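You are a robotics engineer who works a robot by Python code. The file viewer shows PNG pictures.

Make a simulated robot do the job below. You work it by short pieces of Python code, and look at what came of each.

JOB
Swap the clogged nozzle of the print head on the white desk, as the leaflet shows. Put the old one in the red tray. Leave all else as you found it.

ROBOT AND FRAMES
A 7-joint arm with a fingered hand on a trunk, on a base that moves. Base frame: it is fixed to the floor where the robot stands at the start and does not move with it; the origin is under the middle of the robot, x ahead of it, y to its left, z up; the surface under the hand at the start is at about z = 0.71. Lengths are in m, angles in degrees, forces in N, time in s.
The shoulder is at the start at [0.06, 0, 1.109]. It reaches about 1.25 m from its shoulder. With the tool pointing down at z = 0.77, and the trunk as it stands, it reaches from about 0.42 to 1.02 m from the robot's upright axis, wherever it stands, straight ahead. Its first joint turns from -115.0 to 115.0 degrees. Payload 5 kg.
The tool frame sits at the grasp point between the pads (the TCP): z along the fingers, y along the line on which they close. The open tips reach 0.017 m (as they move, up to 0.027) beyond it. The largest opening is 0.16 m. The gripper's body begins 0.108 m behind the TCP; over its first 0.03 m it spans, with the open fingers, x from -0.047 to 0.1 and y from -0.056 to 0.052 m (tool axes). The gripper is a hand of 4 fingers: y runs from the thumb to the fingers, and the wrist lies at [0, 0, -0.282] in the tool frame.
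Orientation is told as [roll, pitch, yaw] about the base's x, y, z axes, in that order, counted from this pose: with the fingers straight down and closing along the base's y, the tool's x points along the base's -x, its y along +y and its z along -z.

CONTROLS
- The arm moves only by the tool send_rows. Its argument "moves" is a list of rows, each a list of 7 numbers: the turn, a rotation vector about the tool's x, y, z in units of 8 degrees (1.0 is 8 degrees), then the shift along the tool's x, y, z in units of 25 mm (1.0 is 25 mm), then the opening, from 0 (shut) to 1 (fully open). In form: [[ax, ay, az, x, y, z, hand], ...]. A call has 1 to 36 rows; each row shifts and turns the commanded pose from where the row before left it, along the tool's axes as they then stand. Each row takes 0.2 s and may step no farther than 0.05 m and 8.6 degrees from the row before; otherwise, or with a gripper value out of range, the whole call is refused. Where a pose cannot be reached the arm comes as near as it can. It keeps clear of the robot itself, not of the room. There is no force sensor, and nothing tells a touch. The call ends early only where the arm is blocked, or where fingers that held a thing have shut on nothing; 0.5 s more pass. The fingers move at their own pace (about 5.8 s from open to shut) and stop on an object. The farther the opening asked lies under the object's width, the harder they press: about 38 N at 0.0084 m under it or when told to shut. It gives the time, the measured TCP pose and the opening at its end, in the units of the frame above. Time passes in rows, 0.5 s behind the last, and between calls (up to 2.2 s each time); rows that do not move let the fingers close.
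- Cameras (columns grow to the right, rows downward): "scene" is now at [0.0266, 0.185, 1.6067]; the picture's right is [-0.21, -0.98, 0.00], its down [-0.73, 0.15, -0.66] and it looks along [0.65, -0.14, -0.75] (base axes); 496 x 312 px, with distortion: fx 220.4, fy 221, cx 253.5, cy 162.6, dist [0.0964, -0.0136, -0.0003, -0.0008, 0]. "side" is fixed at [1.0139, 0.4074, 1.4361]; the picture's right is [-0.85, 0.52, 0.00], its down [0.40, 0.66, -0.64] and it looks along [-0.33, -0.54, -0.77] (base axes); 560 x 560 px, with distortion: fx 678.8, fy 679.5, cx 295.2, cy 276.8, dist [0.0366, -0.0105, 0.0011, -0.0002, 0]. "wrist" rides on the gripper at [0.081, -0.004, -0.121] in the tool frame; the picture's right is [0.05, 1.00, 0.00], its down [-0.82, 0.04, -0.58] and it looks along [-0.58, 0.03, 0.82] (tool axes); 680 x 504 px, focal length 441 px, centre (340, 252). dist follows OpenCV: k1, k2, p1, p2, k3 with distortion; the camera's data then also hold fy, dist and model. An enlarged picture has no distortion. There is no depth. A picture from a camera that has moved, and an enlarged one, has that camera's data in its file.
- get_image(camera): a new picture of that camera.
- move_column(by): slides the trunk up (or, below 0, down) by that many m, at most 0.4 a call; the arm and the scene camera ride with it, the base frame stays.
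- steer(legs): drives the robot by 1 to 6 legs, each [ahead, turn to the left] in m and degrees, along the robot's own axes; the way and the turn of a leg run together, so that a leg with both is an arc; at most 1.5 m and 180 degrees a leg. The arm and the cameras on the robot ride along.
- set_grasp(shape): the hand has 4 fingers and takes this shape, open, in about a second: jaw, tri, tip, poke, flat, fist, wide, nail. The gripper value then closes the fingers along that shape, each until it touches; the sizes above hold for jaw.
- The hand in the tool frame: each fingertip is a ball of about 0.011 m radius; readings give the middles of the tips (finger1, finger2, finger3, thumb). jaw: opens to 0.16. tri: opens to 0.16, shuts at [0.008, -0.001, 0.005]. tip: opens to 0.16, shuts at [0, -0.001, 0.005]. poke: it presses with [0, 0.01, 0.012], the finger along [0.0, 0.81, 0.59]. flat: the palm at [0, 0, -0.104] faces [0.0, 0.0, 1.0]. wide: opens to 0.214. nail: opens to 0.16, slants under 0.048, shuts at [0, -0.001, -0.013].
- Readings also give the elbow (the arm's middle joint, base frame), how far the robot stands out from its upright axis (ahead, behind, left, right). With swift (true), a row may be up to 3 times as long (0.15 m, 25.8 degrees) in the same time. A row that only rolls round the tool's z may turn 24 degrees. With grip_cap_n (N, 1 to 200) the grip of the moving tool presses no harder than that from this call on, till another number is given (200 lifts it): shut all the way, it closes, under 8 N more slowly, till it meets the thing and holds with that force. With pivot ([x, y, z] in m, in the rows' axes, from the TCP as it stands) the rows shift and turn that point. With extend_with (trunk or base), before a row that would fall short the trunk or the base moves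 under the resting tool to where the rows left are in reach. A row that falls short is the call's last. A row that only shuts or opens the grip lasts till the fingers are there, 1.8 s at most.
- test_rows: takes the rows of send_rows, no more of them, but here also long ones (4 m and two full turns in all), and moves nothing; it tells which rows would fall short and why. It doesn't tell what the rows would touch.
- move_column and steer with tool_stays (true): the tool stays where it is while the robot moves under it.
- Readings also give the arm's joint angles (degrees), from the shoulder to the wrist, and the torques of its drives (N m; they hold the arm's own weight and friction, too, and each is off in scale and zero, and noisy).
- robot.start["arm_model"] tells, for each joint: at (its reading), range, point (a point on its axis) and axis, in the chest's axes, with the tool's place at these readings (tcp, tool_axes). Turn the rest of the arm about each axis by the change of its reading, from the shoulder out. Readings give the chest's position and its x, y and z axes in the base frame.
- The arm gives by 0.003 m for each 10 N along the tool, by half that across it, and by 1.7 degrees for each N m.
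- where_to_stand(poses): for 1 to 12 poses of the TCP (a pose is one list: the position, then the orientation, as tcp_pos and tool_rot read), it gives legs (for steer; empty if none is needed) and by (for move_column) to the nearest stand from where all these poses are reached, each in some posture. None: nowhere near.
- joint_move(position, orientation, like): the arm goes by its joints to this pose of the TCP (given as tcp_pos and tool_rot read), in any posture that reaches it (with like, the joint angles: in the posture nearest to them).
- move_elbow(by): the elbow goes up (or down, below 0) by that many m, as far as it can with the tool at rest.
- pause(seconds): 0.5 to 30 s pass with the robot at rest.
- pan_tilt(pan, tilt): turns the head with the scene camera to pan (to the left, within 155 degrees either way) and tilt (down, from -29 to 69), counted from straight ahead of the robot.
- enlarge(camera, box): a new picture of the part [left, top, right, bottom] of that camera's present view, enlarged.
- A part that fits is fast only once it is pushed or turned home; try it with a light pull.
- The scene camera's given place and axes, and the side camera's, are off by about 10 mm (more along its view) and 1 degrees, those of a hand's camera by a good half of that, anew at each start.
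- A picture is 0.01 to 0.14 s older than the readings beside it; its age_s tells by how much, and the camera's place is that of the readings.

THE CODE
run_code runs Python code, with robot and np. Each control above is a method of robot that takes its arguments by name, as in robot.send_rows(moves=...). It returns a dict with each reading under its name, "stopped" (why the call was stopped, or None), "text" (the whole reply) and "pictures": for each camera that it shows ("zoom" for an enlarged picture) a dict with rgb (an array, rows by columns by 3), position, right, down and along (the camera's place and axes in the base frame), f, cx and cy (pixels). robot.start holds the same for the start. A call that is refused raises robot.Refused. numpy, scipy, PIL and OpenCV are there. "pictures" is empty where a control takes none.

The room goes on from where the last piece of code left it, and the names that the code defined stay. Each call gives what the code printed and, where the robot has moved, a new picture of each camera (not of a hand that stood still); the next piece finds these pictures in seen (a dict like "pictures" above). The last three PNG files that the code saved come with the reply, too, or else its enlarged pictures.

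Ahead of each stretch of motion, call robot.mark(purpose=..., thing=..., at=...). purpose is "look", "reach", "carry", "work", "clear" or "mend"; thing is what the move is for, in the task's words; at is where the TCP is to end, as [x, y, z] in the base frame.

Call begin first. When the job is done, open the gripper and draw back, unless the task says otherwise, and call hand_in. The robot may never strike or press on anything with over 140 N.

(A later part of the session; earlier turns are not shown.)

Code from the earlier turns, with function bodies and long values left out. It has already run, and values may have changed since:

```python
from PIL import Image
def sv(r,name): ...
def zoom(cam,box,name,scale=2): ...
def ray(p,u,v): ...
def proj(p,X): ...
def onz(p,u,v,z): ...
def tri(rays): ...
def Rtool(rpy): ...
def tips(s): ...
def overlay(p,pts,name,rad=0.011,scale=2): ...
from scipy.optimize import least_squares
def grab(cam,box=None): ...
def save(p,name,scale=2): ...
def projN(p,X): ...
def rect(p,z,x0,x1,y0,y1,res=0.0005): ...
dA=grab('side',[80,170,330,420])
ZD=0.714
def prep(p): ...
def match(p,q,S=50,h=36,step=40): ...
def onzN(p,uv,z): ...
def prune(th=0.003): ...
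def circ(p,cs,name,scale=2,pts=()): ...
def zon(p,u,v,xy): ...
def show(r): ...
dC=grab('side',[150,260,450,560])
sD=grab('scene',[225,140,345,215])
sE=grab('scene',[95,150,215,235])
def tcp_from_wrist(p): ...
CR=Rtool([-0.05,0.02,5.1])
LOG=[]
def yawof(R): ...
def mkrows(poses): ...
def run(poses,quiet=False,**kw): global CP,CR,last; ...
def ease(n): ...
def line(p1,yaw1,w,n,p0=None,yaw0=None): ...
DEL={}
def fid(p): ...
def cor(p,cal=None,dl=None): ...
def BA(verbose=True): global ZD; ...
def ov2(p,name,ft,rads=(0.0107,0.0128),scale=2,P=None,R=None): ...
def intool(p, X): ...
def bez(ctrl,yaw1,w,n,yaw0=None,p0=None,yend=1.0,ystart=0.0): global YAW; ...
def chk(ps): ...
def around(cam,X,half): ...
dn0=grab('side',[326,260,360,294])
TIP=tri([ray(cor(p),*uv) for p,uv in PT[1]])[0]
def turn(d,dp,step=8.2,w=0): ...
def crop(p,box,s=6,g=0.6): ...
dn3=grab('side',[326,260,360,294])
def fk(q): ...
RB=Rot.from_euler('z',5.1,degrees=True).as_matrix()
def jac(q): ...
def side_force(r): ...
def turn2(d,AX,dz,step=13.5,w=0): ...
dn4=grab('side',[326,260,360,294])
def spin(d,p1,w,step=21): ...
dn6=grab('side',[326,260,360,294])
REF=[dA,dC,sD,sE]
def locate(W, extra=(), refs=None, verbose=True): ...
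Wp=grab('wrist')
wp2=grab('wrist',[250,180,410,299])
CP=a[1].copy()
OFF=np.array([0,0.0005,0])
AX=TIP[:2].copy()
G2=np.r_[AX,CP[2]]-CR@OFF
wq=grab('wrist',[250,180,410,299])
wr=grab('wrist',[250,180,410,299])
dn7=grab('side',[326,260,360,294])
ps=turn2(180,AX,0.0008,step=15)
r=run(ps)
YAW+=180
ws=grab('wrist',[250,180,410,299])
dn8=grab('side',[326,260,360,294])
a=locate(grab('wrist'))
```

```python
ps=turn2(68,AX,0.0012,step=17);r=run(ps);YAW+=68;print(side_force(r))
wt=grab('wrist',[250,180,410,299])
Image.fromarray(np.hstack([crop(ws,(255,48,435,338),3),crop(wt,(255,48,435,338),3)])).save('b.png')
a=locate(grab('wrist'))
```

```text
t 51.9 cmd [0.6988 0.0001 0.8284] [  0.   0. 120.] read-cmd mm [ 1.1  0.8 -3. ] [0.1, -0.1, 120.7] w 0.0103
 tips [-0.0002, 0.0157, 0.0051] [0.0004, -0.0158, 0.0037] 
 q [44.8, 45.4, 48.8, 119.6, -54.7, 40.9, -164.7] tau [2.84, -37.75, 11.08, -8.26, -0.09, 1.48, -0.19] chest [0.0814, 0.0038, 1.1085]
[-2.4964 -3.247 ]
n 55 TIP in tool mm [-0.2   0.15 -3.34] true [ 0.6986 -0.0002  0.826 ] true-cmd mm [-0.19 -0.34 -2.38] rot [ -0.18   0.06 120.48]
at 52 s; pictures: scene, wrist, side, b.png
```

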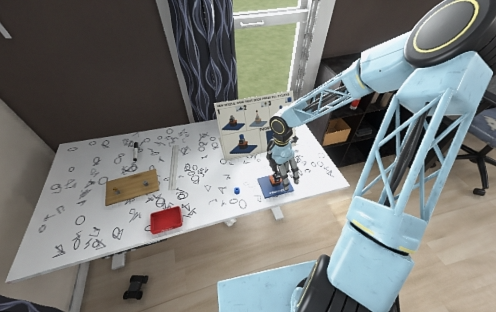

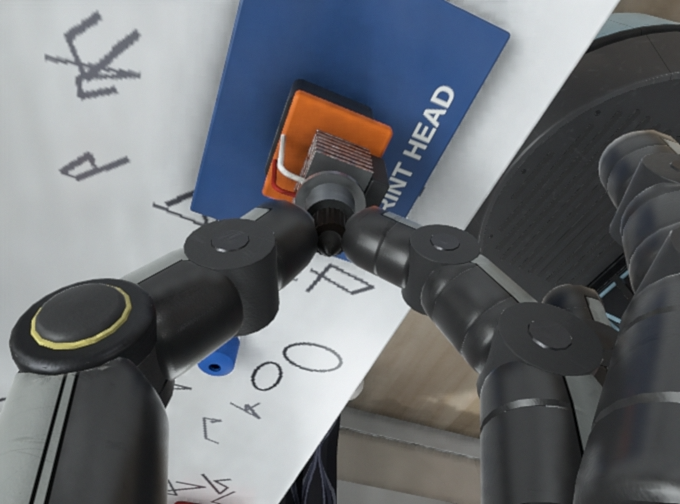

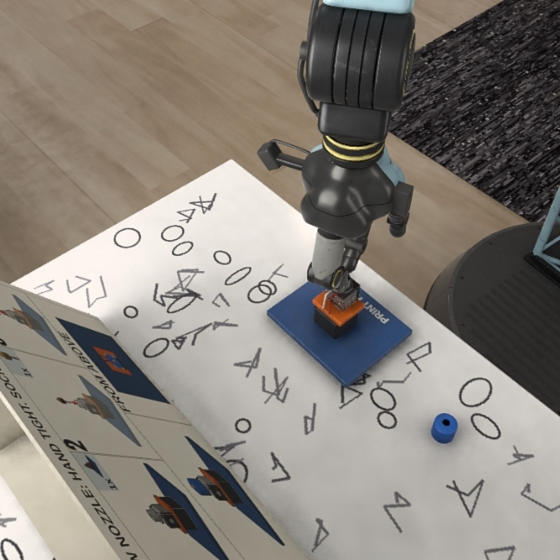

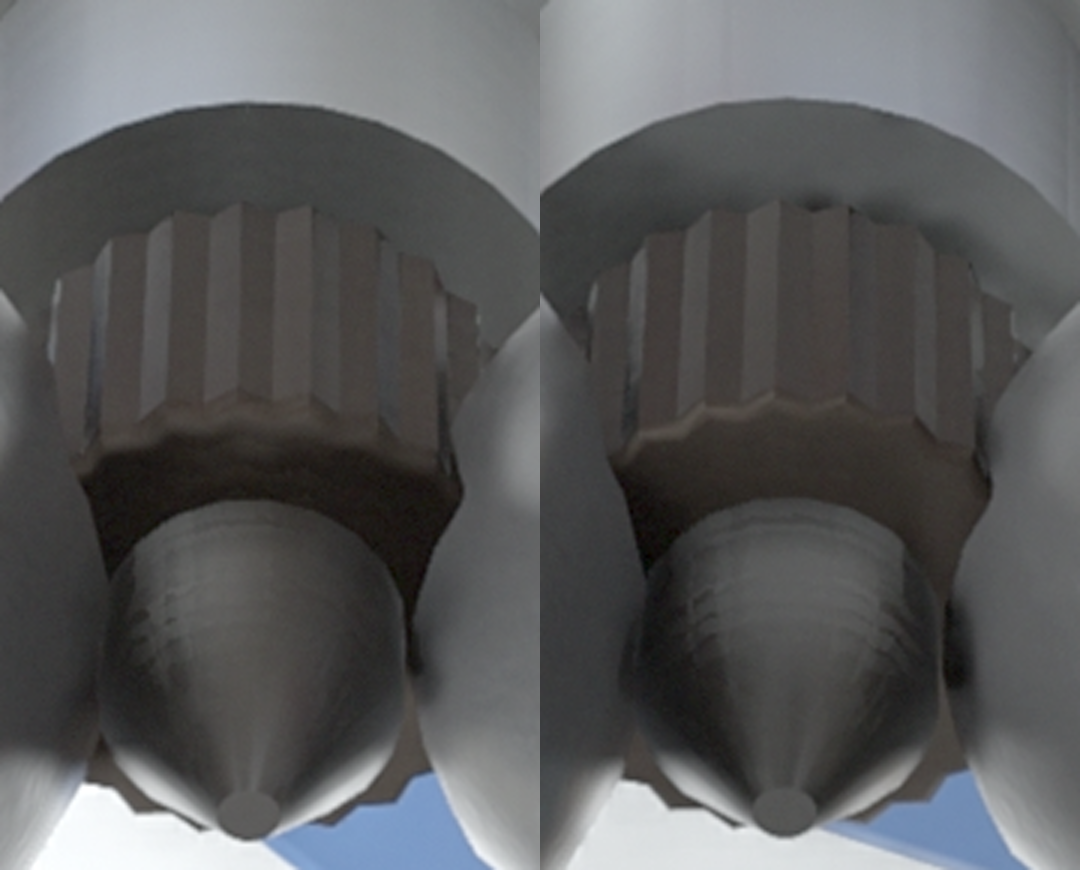

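```python
robot.mark(purpose='reach',thing='clogged nozzle: wind the wrist back for a new grip',at=[0.6989,-0.0002,0.8255])
ps=[(CP.copy(),CR,0.027)]+spin(-403,[0.6989,-0.0002,0.826],0.027)
r=run(ps);YAW-=403
wp=grab('wrist',[250,180,410,299]);dn9=grab('side',[326,260,360,294]);save(wp,'b.png',2)
Image.fromarray(np.hstack([crop(dn0,(140,80,400,390),3),crop(dn9,(140,80,400,390),3)])).save('a.png')
Wp=grab('wrist');a=locate(Wp);print(proj(cor(wp),TIP+[0,0,0.00155])*2)
```

```text
t 57.6 cmd [ 0.6989 -0.0002  0.826 ] [ 0.  0. 77.] read-cmd mm [ 0.4  0.4 -0.6] [0.0, -0.1, 77.1] w 0.0285
 tips [0.0, 0.0243, 0.0067] [0.0, -0.0268, 0.0033] 
 q [-31.2, 44.2, -46.7, 119.5, 52.7, 39.7, 146.8] tau [1.92, -35.25, -8.58, -6.15, 0.04, 0.43, -0.18] chest [0.0808, 0.004, 1.1085]
n 109 TIP in tool mm [-0.17 -0.01 -2.66] true [ 0.6983 -0.0003  0.8267] true-cmd mm [-0.57 -0.09  0.69] rot [-0.09  0.02 76.92]
[654.2798 623.2568]
at 58 s; pictures: scene, wrist, side, b.png, a.png
```

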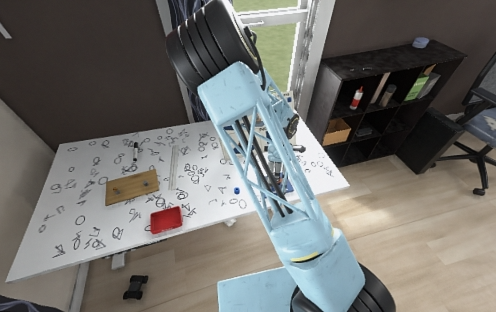

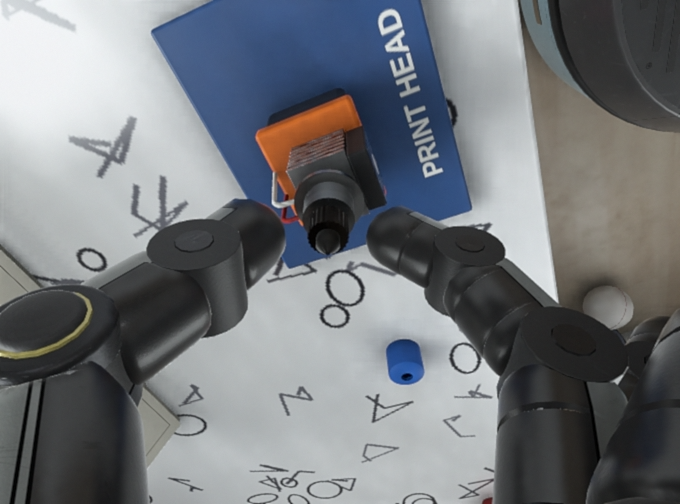

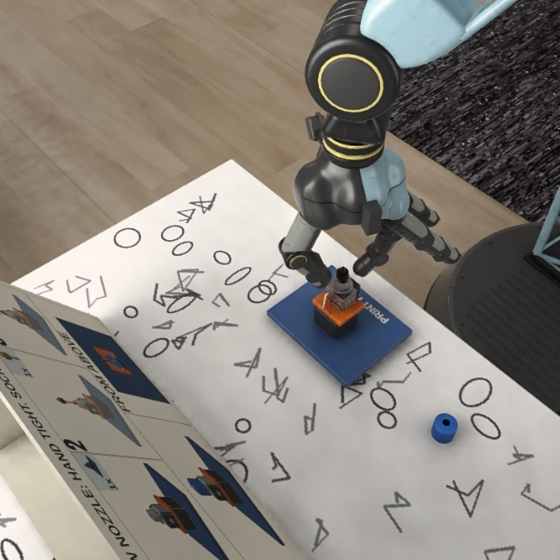

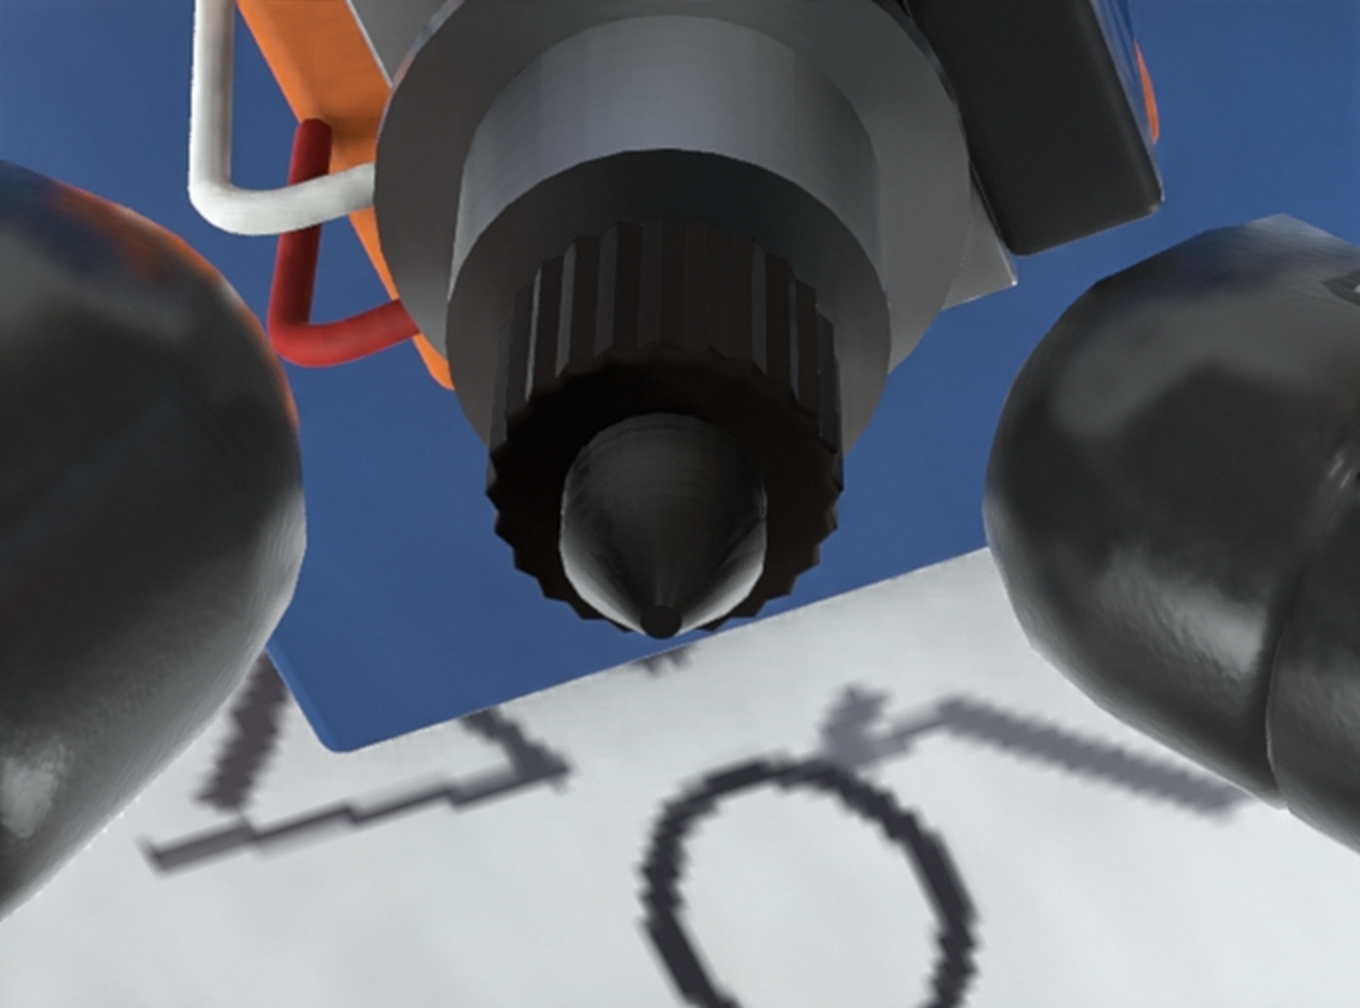

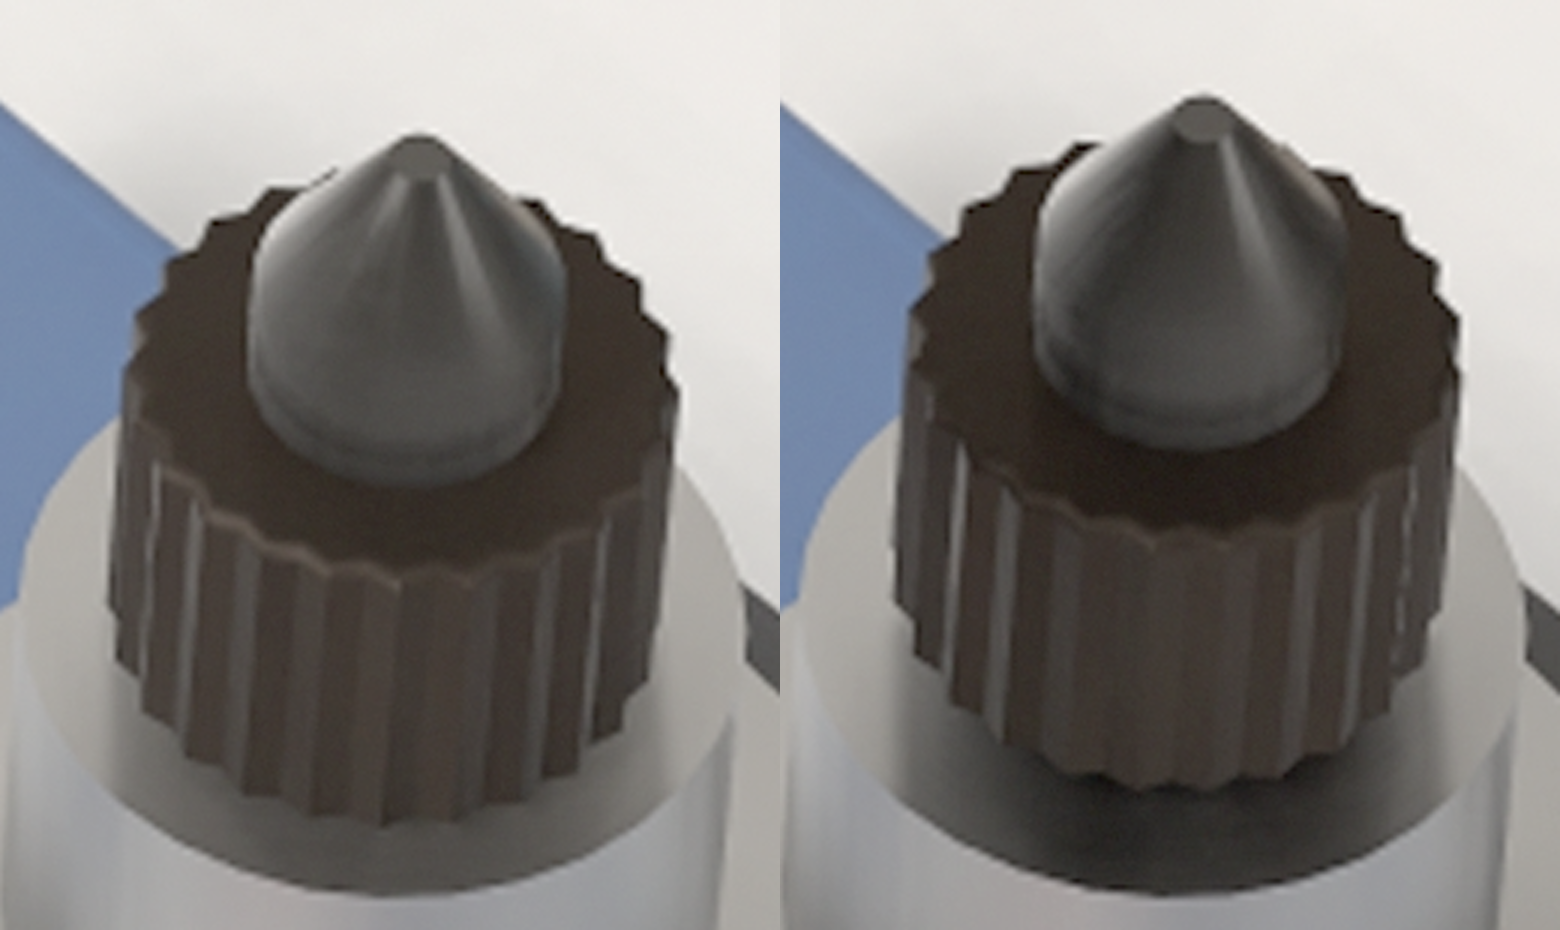

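```python
CP=a[1].copy();OFF=np.array([0,0.0003,0])
G2=np.r_[AX,0.8257]-CR@OFF
r=run([(G2,CR,0.022),(G2,CR,0)],grip_cap_n=22);print(side_force(r))
wq=grab('wrist',[250,180,410,299])
robot.mark(purpose='work',thing='clogged nozzle: unscrew it',at=(G2+[0,0,0.003]).tolist())
ps=turn2(335,AX,0.003,step=16);r=run(ps);YAW+=335;print(side_force(r))
wr=grab('wrist',[250,180,410,299]);dn10=grab('side',[326,260,360,294])
Image.fromarray(np.hstack([crop(dn9,(140,50,400,390),3),crop(dn10,(140,50,400,390),3)])).save('a.png')
Image.fromarray(np.hstack([crop(wq,(255,48,435,338),3),crop(wr,(255,48,435,338),3)])).save('b.png')
a=locate(grab('wrist'))
```

```text
t 59.7 cmd [ 0.6987 -0.0002  0.8257] [ 0.  0. 77.] read-cmd mm [ 1.3  1.7 -1.8] [0.1, -0.2, 77.1] w 0.0101
 tips [0.0001, 0.0136, 0.0061] [-0.0004, -0.0161, 0.0047] 
 q [-31.0, 44.3, -46.4, 119.5, 52.8, 39.7, 146.7] tau [1.56, -34.7, -8.45, -8.74, -0.09, -0.03, -0.17] chest [0.0809, 0.0037, 1.1085]
[ 0.5351 -1.2155]
t 64.5 cmd [ 0.6986 -0.0003  0.8287] [ 0.  0. 52.] read-cmd mm [ 2.1  1.  -2.9] [0.1, -0.1, 52.2] w 0.01
 tips [0.0001, 0.0136, 0.0061] [0.0009, -0.0163, 0.0022] 
 q [33.9, 39.0, 34.2, 119.5, -39.8, 33.3, -108.2] tau [1.86, -37.13, 6.7, -8.82, -0.21, 0.55, -0.19] chest [0.081, 0.0035, 1.1085]
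[ 0.1008 -1.53  ]
n 74 TIP in tool mm [ 0.44 -0.03 -3.71] true [0.6986 0.0002 0.8256] true-cmd mm [ 0.01  0.55 -3.07] rot [-0.   -0.02 52.1 ]
at 65 s; pictures: scene, wrist, side, a.png, b.png
```

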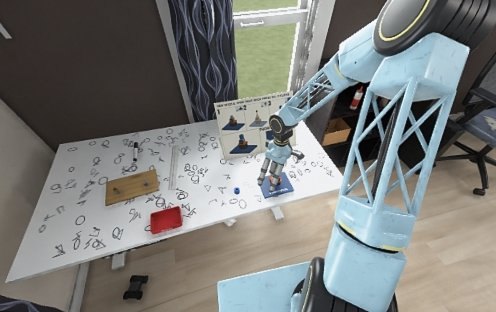

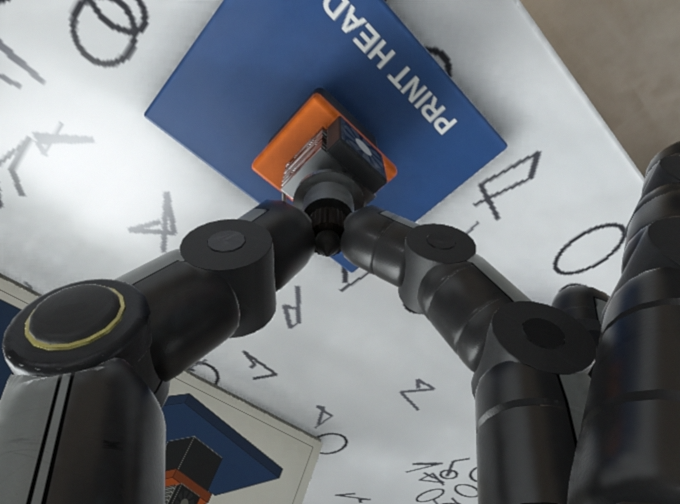

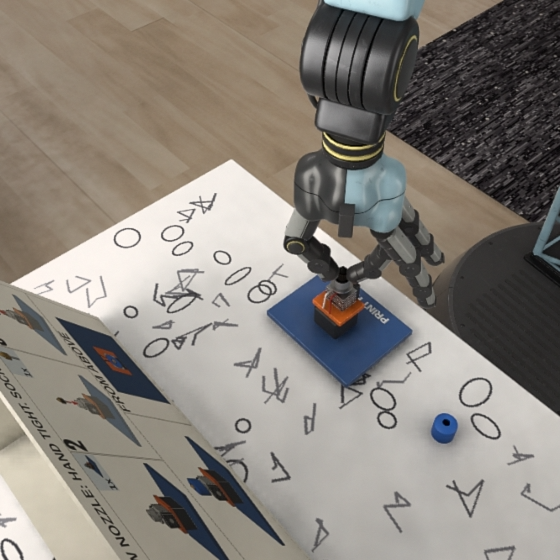

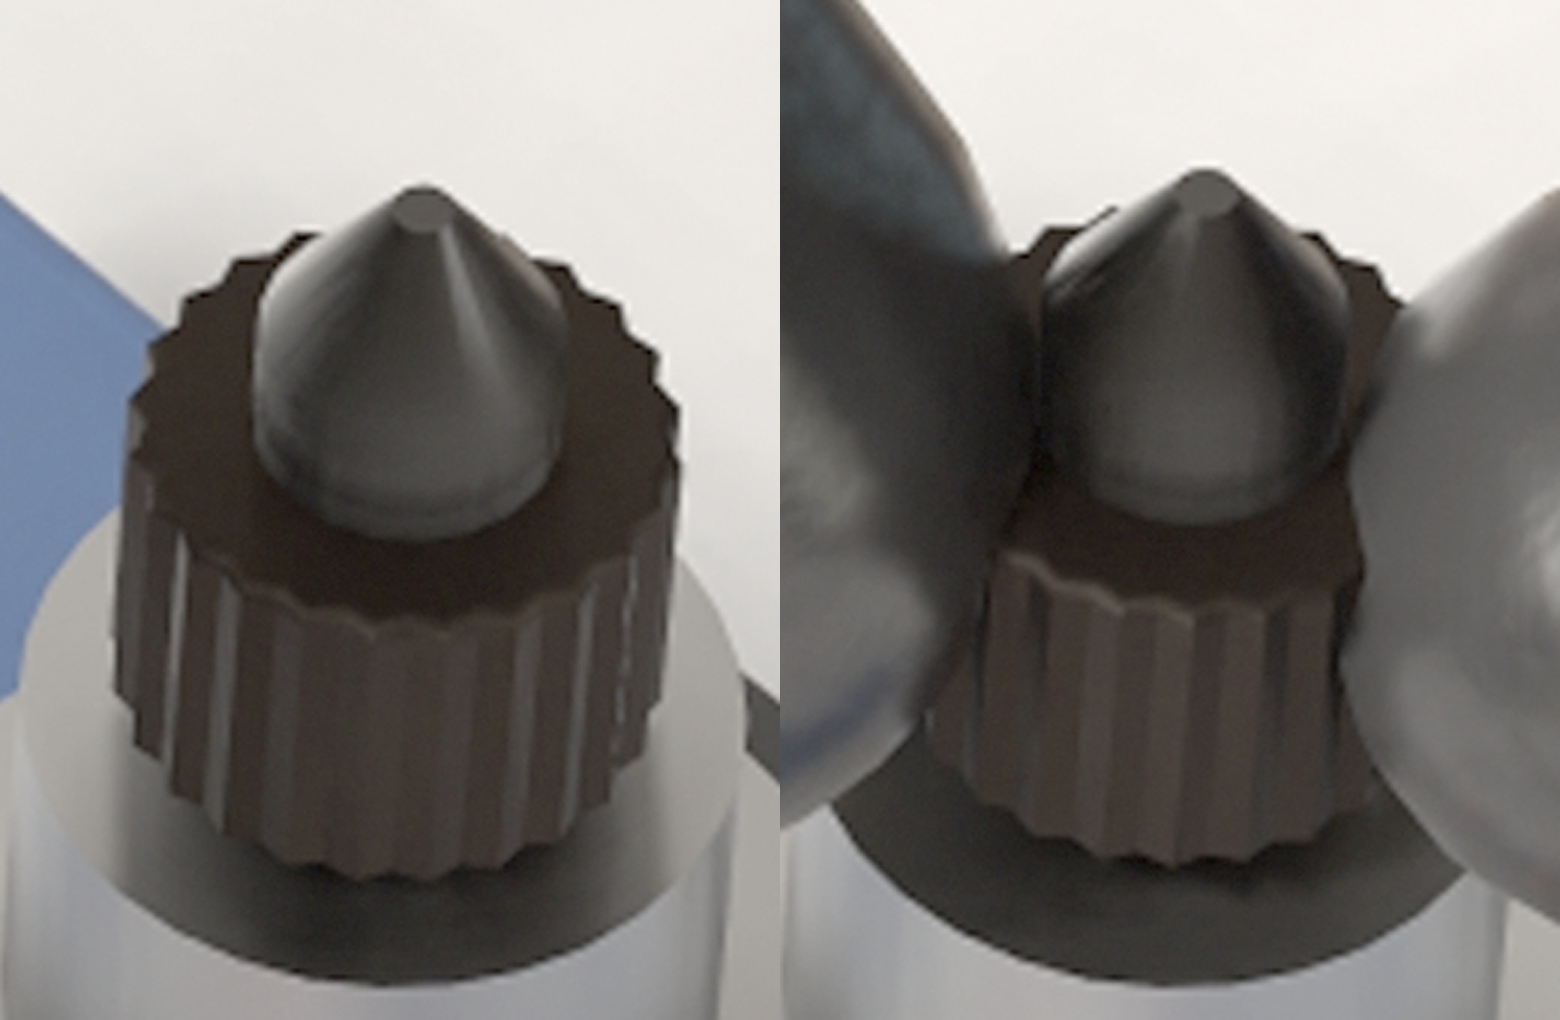

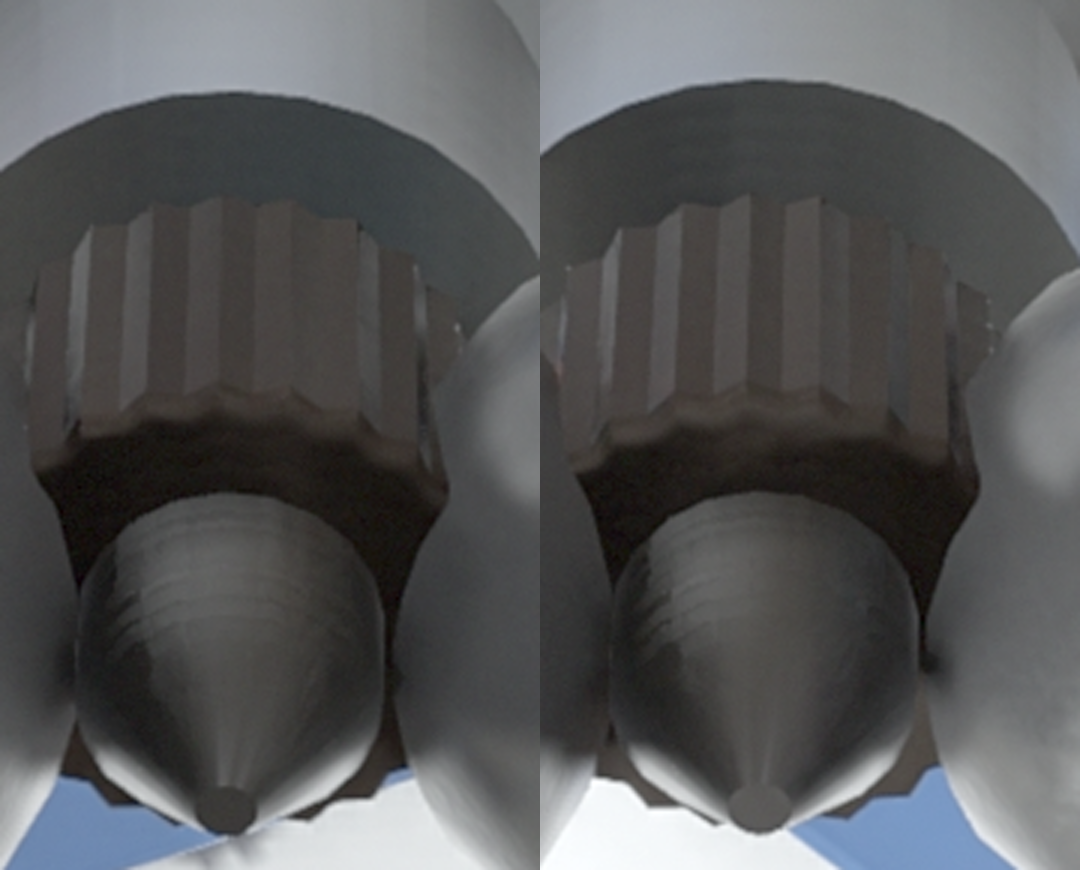

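```python
ps=turn2(68,AX,0.0004,step=17);r=run(ps);YAW+=68;print(side_force(r))
wt=grab('wrist',[250,180,410,299])
Image.fromarray(np.hstack([crop(wr,(255,38,435,338),3),crop(wt,(255,38,435,338),3)])).save('b.png')
a=locate(grab('wrist'))
```

```text
t 65.8 cmd [0.6986 0.     0.8291] [  0.   0. 120.] read-cmd mm [ 0.4  0.1 -3.4] [0.2, -0.3, 120.2] w 0.0098
 tips [0.0001, 0.0136, 0.0061] [0.0009, -0.0163, 0.0022] 
 q [44.9, 45.5, 48.9, 119.4, -54.2, 41.2, -164.8] tau [1.14, -36.91, 9.27, -9.54, -0.67, 0.71, -0.09] chest [0.081, 0.0035, 1.1085]
[ 1.55   -3.0939]
n 55 TIP in tool mm [-0.01 -0.28 -2.9 ] true [ 0.6981 -0.0003  0.8264] true-cmd mm [-0.51 -0.29 -2.66] rot [  0.09  -0.27 120.02]
at 66 s; pictures: scene, wrist, side, b.png
```

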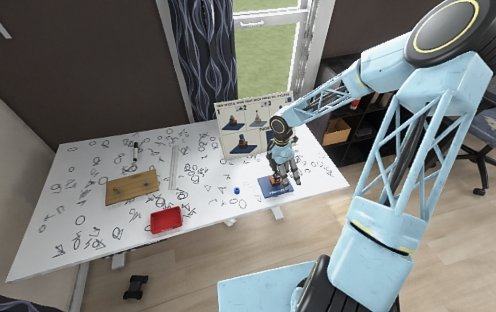

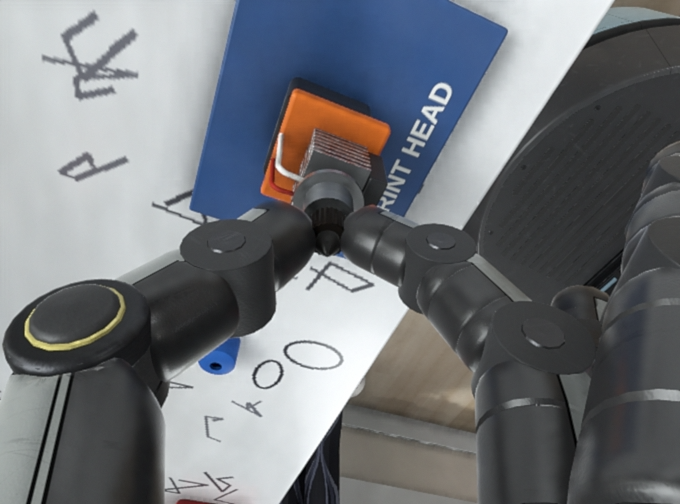

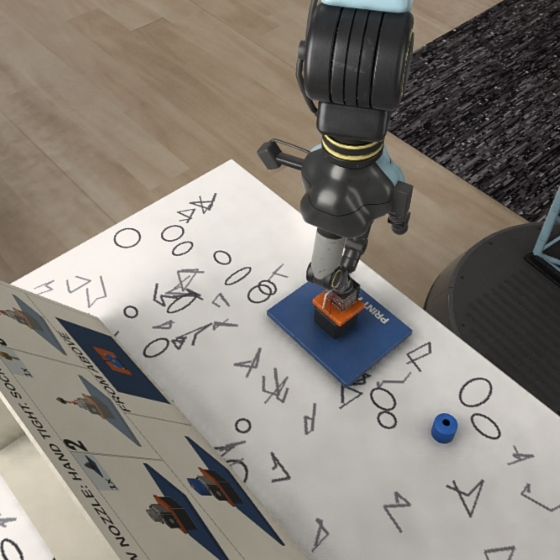

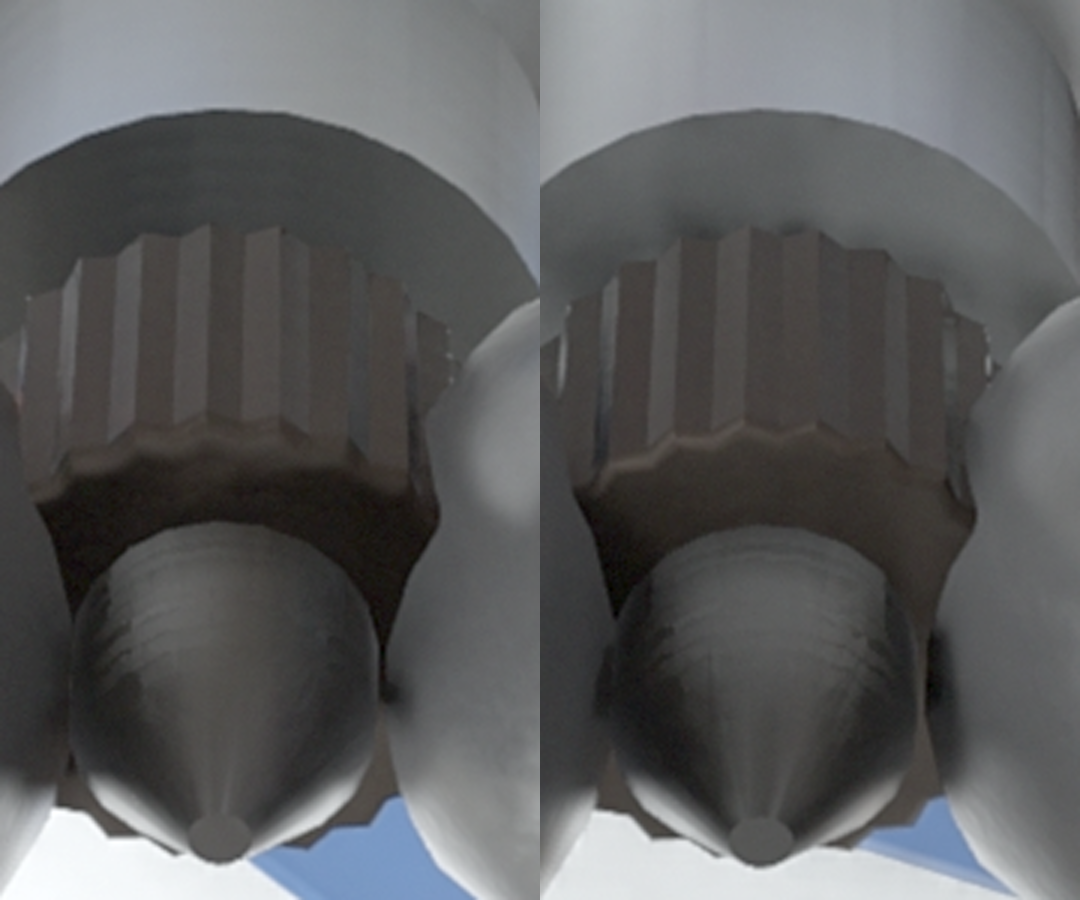

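```python
def tiprise(p=None):
    p=p or grab('side',[326,260,360,294])
    g=p['rgb'].astype(float).mean(-1);best=[]
    for u in range(276,292):
        col=g[:200,u];top=np.percentile(col,85);th=(top+np.percentile(col,5))/2
        idx=np.where((col[:-1]>=th)&(col[1:]<th))[0]
        if len(idx): i=idx[0];best.append((i+(col[i]-th)/(col[i]-col[i+1]),u))
    return (124.0-min(best)[0])/8.97 if best else None
print([round(tiprise(p),2) for p in (dn0,dn3,dn4,dn6,dn7,dn8,dn9,dn10)])
def regrip(d,z,zpre=None):
    global YAW,CP
    ps=[(CP.copy(),CR,0.027)]+spin(d,np.r_[AX,z if zpre is None else zpre]-Rtool([0,0,YAW+d])@OFF,0.027)
    r=run(ps,True);YAW+=d
    a=locate(grab('wrist'));CP=a[1].copy()
    G=np.r_[AX,z]-CR@OFF
    assert np.linalg.norm(G-CP)<0.004 and not r['stopped']
    return G
robot.mark(purpose='reach',thing='clogged nozzle: wind the wrist back for a new grip',at=[0.6987,-0.0002,0.8263])
G2=regrip(-403,0.8263);print('rise',tiprise())
r=run([(G2,CR,0.022),(G2,CR,0)],True,grip_cap_n=22);print(side_force(r))
wq=grab('wrist',[250,180,410,299])
robot.mark(purpose='work',thing='clogged nozzle: unscrew it',at=(G2+[0,0,0.003]).tolist())
ps=turn2(155,AX,0.0025,step=16);r=run(ps);YAW+=155;print(side_force(r))
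wr=grab('wrist',[250,180,410,299]);dn11=grab('side',[326,260,360,294]);print('rise',tiprise(dn11))
Image.fromarray(np.hstack([crop(dn10,(140,50,400,390),2),crop(dn11,(140,50,400,390),2)])).save('a.png')
Image.fromarray(np.hstack([crop(wq,(255,48,435,338),2),crop(wr,(255,48,435,338),2)])).save('b.png')
a=locate(grab('wrist'))
```

```text
[np.float64(-0.03), np.float64(0.21), np.float64(0.62), np.float64(0.68), np.float64(0.97), np.float64(1.3), np.float64(1.41), np.float64(2.03)]
t 71.6 cmd [ 0.6987 -0.0002  0.8263] [ 0.  0. 77.] read-cmd mm [ 0.8  0.3 -1.1] [-0.1, -0.1, 76.6] w 0.0288
n 111 TIP in tool mm [ 0.2  -0.18 -3.74] true [0.6983 0.0001 0.8256] true-cmd mm [-0.4   0.31 -0.69] rot [-0.18 -0.15 76.49]
rise 2.151455707057714
t 73.7 cmd [ 0.6987 -0.0002  0.8263] [ 0.  0. 77.] read-cmd mm [ 0.4  1.1 -1.8] [0.0, -0.1, 77.1] w 0.0112
[-3.5233  0.7025]
t 76.2 cmd [0.6981 0.0001 0.8288] [   0.    0. -128.] read-cmd mm [-1.3 -0.5 -4.6] [-0.1, -0.2, -127.6] w 0.0107
 tips [-0.0001, 0.0155, 0.005] [-0.0001, -0.0155, 0.0046] 
 q [-2.7, 34.1, -10.5, 119.7, 12.5, 27.4, 25.6] tau [1.49, -39.53, -0.98, -12.07, 0.22, -0.67, -0.1] chest [0.0805, 0.0049, 1.1087]
[3.7664 0.5097]
rise 2.4407283537718314
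n 34 TIP in tool mm [ 0.3   0.75 -3.02] true [0.6976 0.0001 0.8263] true-cmd mm [-0.55  0.03 -2.48] rot [  -0.12   -0.16 -127.8 ]
at 76 s; pictures: scene, wrist, side, a.png, b.png
```

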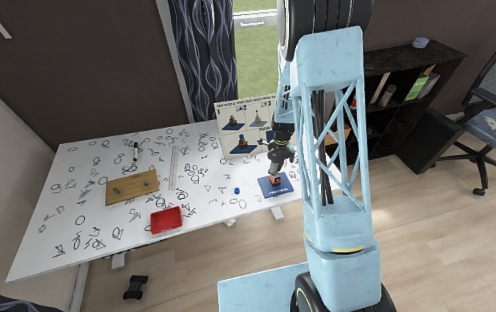

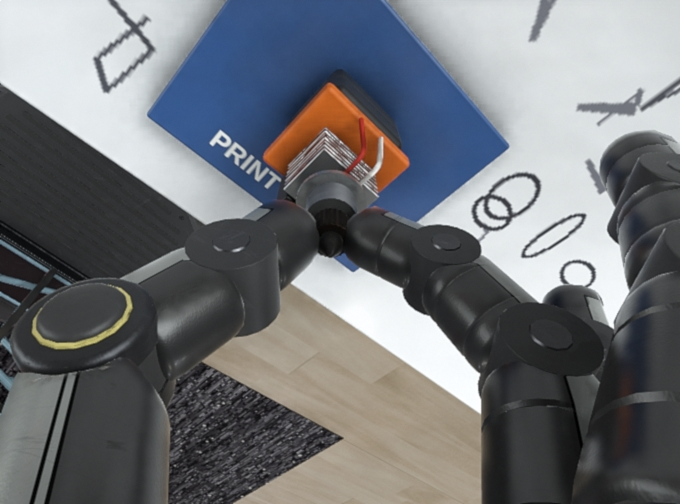

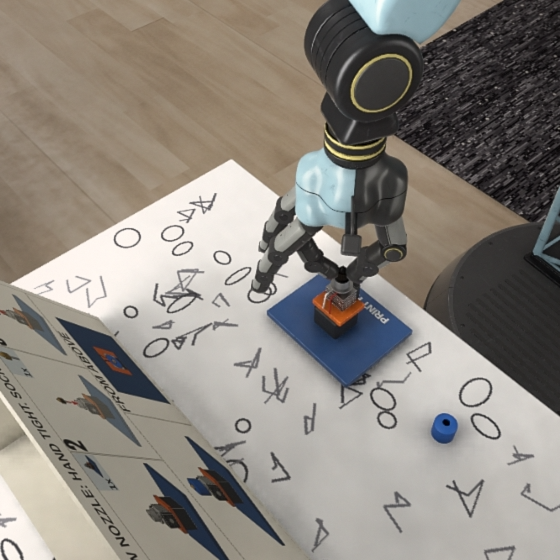

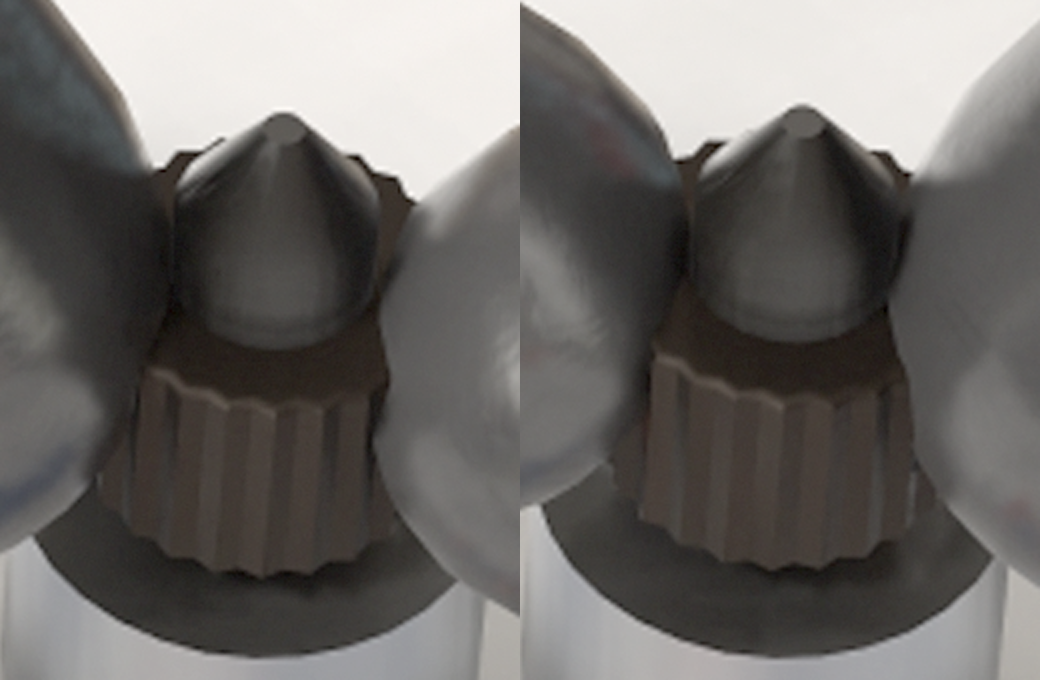

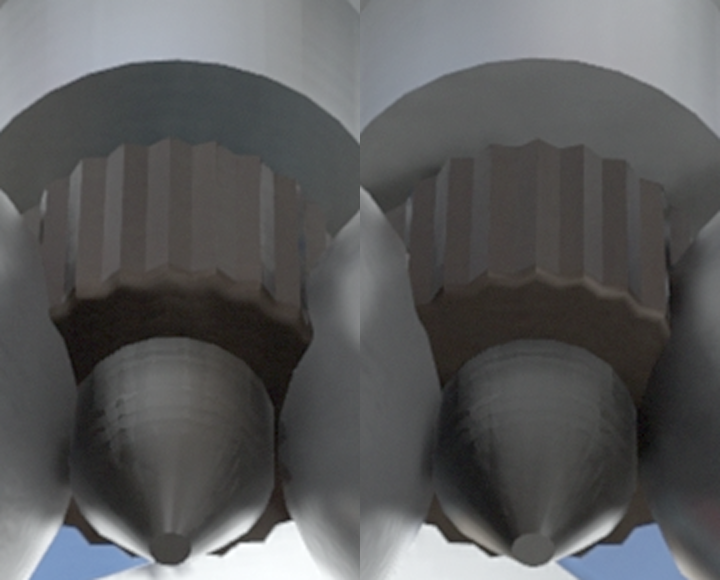

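```python
ps=turn2(180,AX,0.0004,step=16.4);r=run(ps);YAW+=180;print(side_force(r))
dn12=grab('side',[326,260,360,294]);rs=tiprise(dn12);print('rise',rs)
ws=grab('wrist',[250,180,410,299])
Image.fromarray(np.hstack([crop(dn11,(140,30,400,390),2),crop(dn12,(140,30,400,390),2)])).save('a.png')
if rs<3.1:
    ps=turn2(68,AX,0.0003,step=17);r=run(ps);YAW+=68;print(side_force(r))
wt=grab('wrist',[250,180,410,299])
Image.fromarray(np.hstack([crop(ws,(255,28,435,338),2),crop(wt,(255,28,435,338),2)])).save('b.png')
a=locate(grab('wrist'))
```

```text
t 78.9 cmd [ 0.6986 -0.0003  0.8292] [ 0.  0. 52.] read-cmd mm [ 0.9  0.6 -0.9] [0.3, 0.0, 51.9] w 0.0108
 tips [-0.0001, 0.0155, 0.005] [-0.0001, -0.0155, 0.0046] 
 q [34.0, 38.6, 34.2, 119.5, -39.1, 33.5, -108.9] tau [1.15, -34.24, 7.24, -7.31, 0.04, 0.41, -0.42] chest [0.0807, 0.0044, 1.1088]
[-0.3723  0.0365]
rise 5.32199455286962
n 76 TIP in tool mm [-0.39  0.17 -0.47] true [ 0.6983 -0.0005  0.8289] true-cmd mm [-0.35 -0.23 -0.33] rot [ 0.13  0.03 51.99]
at 79 s; pictures: scene, wrist, side, a.png, b.png
```

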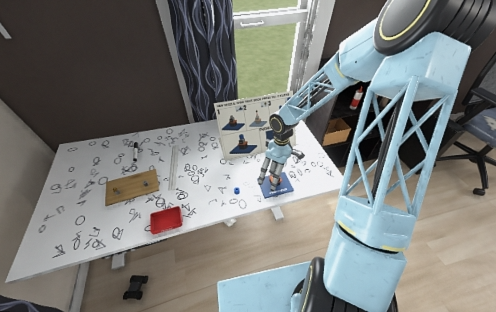

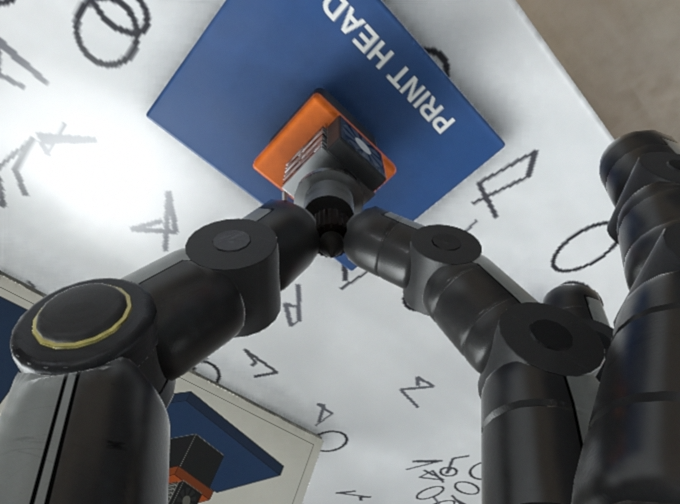

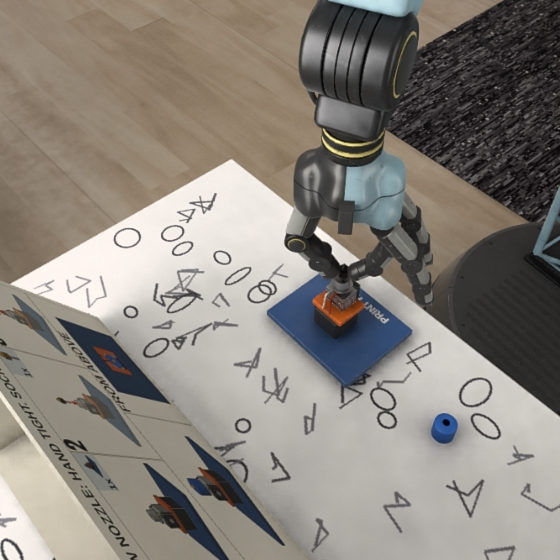

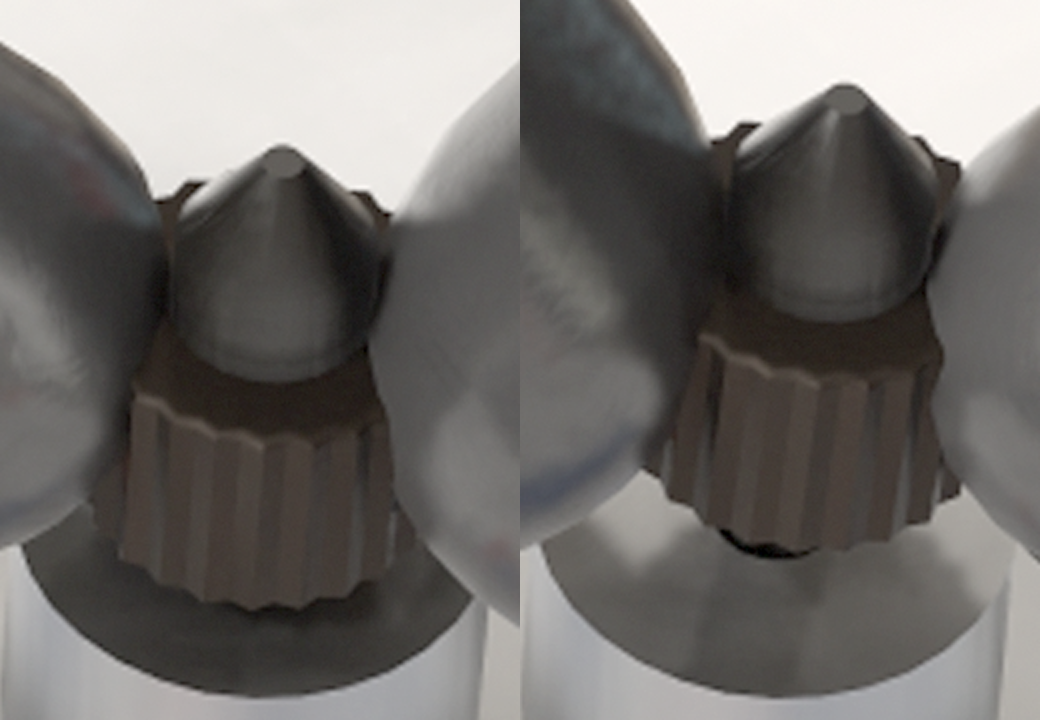

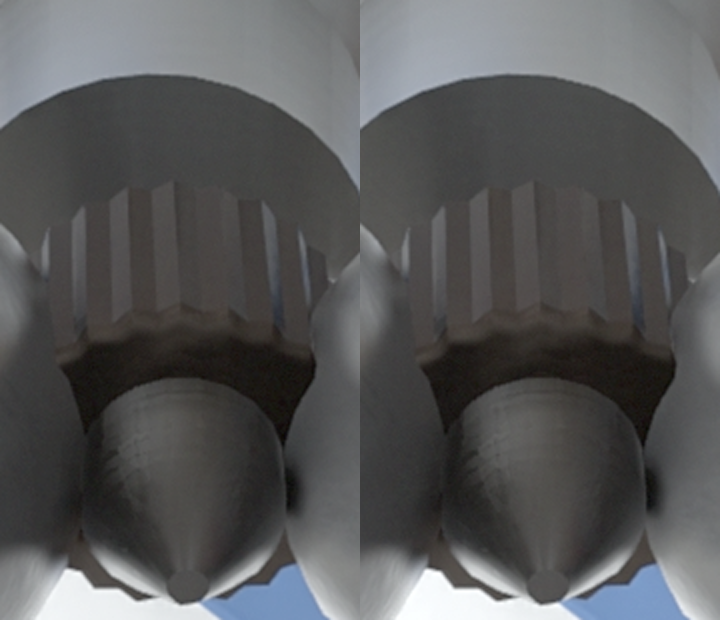

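```python
robot.mark(purpose='carry',thing='clogged nozzle: to the red tray',at=[0.56,0.487,0.745])
p0=CP.copy()
r=run([(p0+[0,0,z],CR,0) for z in (0.002,0.006,0.012,0.019,0.025,0.028)])
du=grab('side',[320,245,366,291]);save(du,'a.png',2)
wu=grab('wrist',[250,140,410,259]);save(wu,'b.png',2)
su=around('scene',[0.6984,0,0.83],14);save(su,'c.png',2)
a=locate(grab('wrist'))
```

```text
t 80.5 cmd [ 0.6986 -0.0003  0.8572] [ 0.  0. 52.] read-cmd mm [ 0.2  0.8 -2.8] [0.1, -0.2, 52.0] w 0.0108
 tips [-0.0001, 0.0155, 0.005] [-0.0001, -0.0155, 0.0046] 
 q [35.9, 36.3, 36.5, 119.5, -36.6, 35.8, -110.8] tau [1.16, -32.98, 6.14, -8.34, 0.09, 0.33, -0.36] chest [0.0813, 0.0047, 1.1083]
n 105 TIP in tool mm [-0.84 -0.48 26.44] true [ 0.6975 -0.0005  0.8558] true-cmd mm [-1.11 -0.21 -1.41] rot [ 0.08 -0.01 51.9 ]
at 80 s; pictures: scene, wrist, side, a.png, b.png, c.png
```

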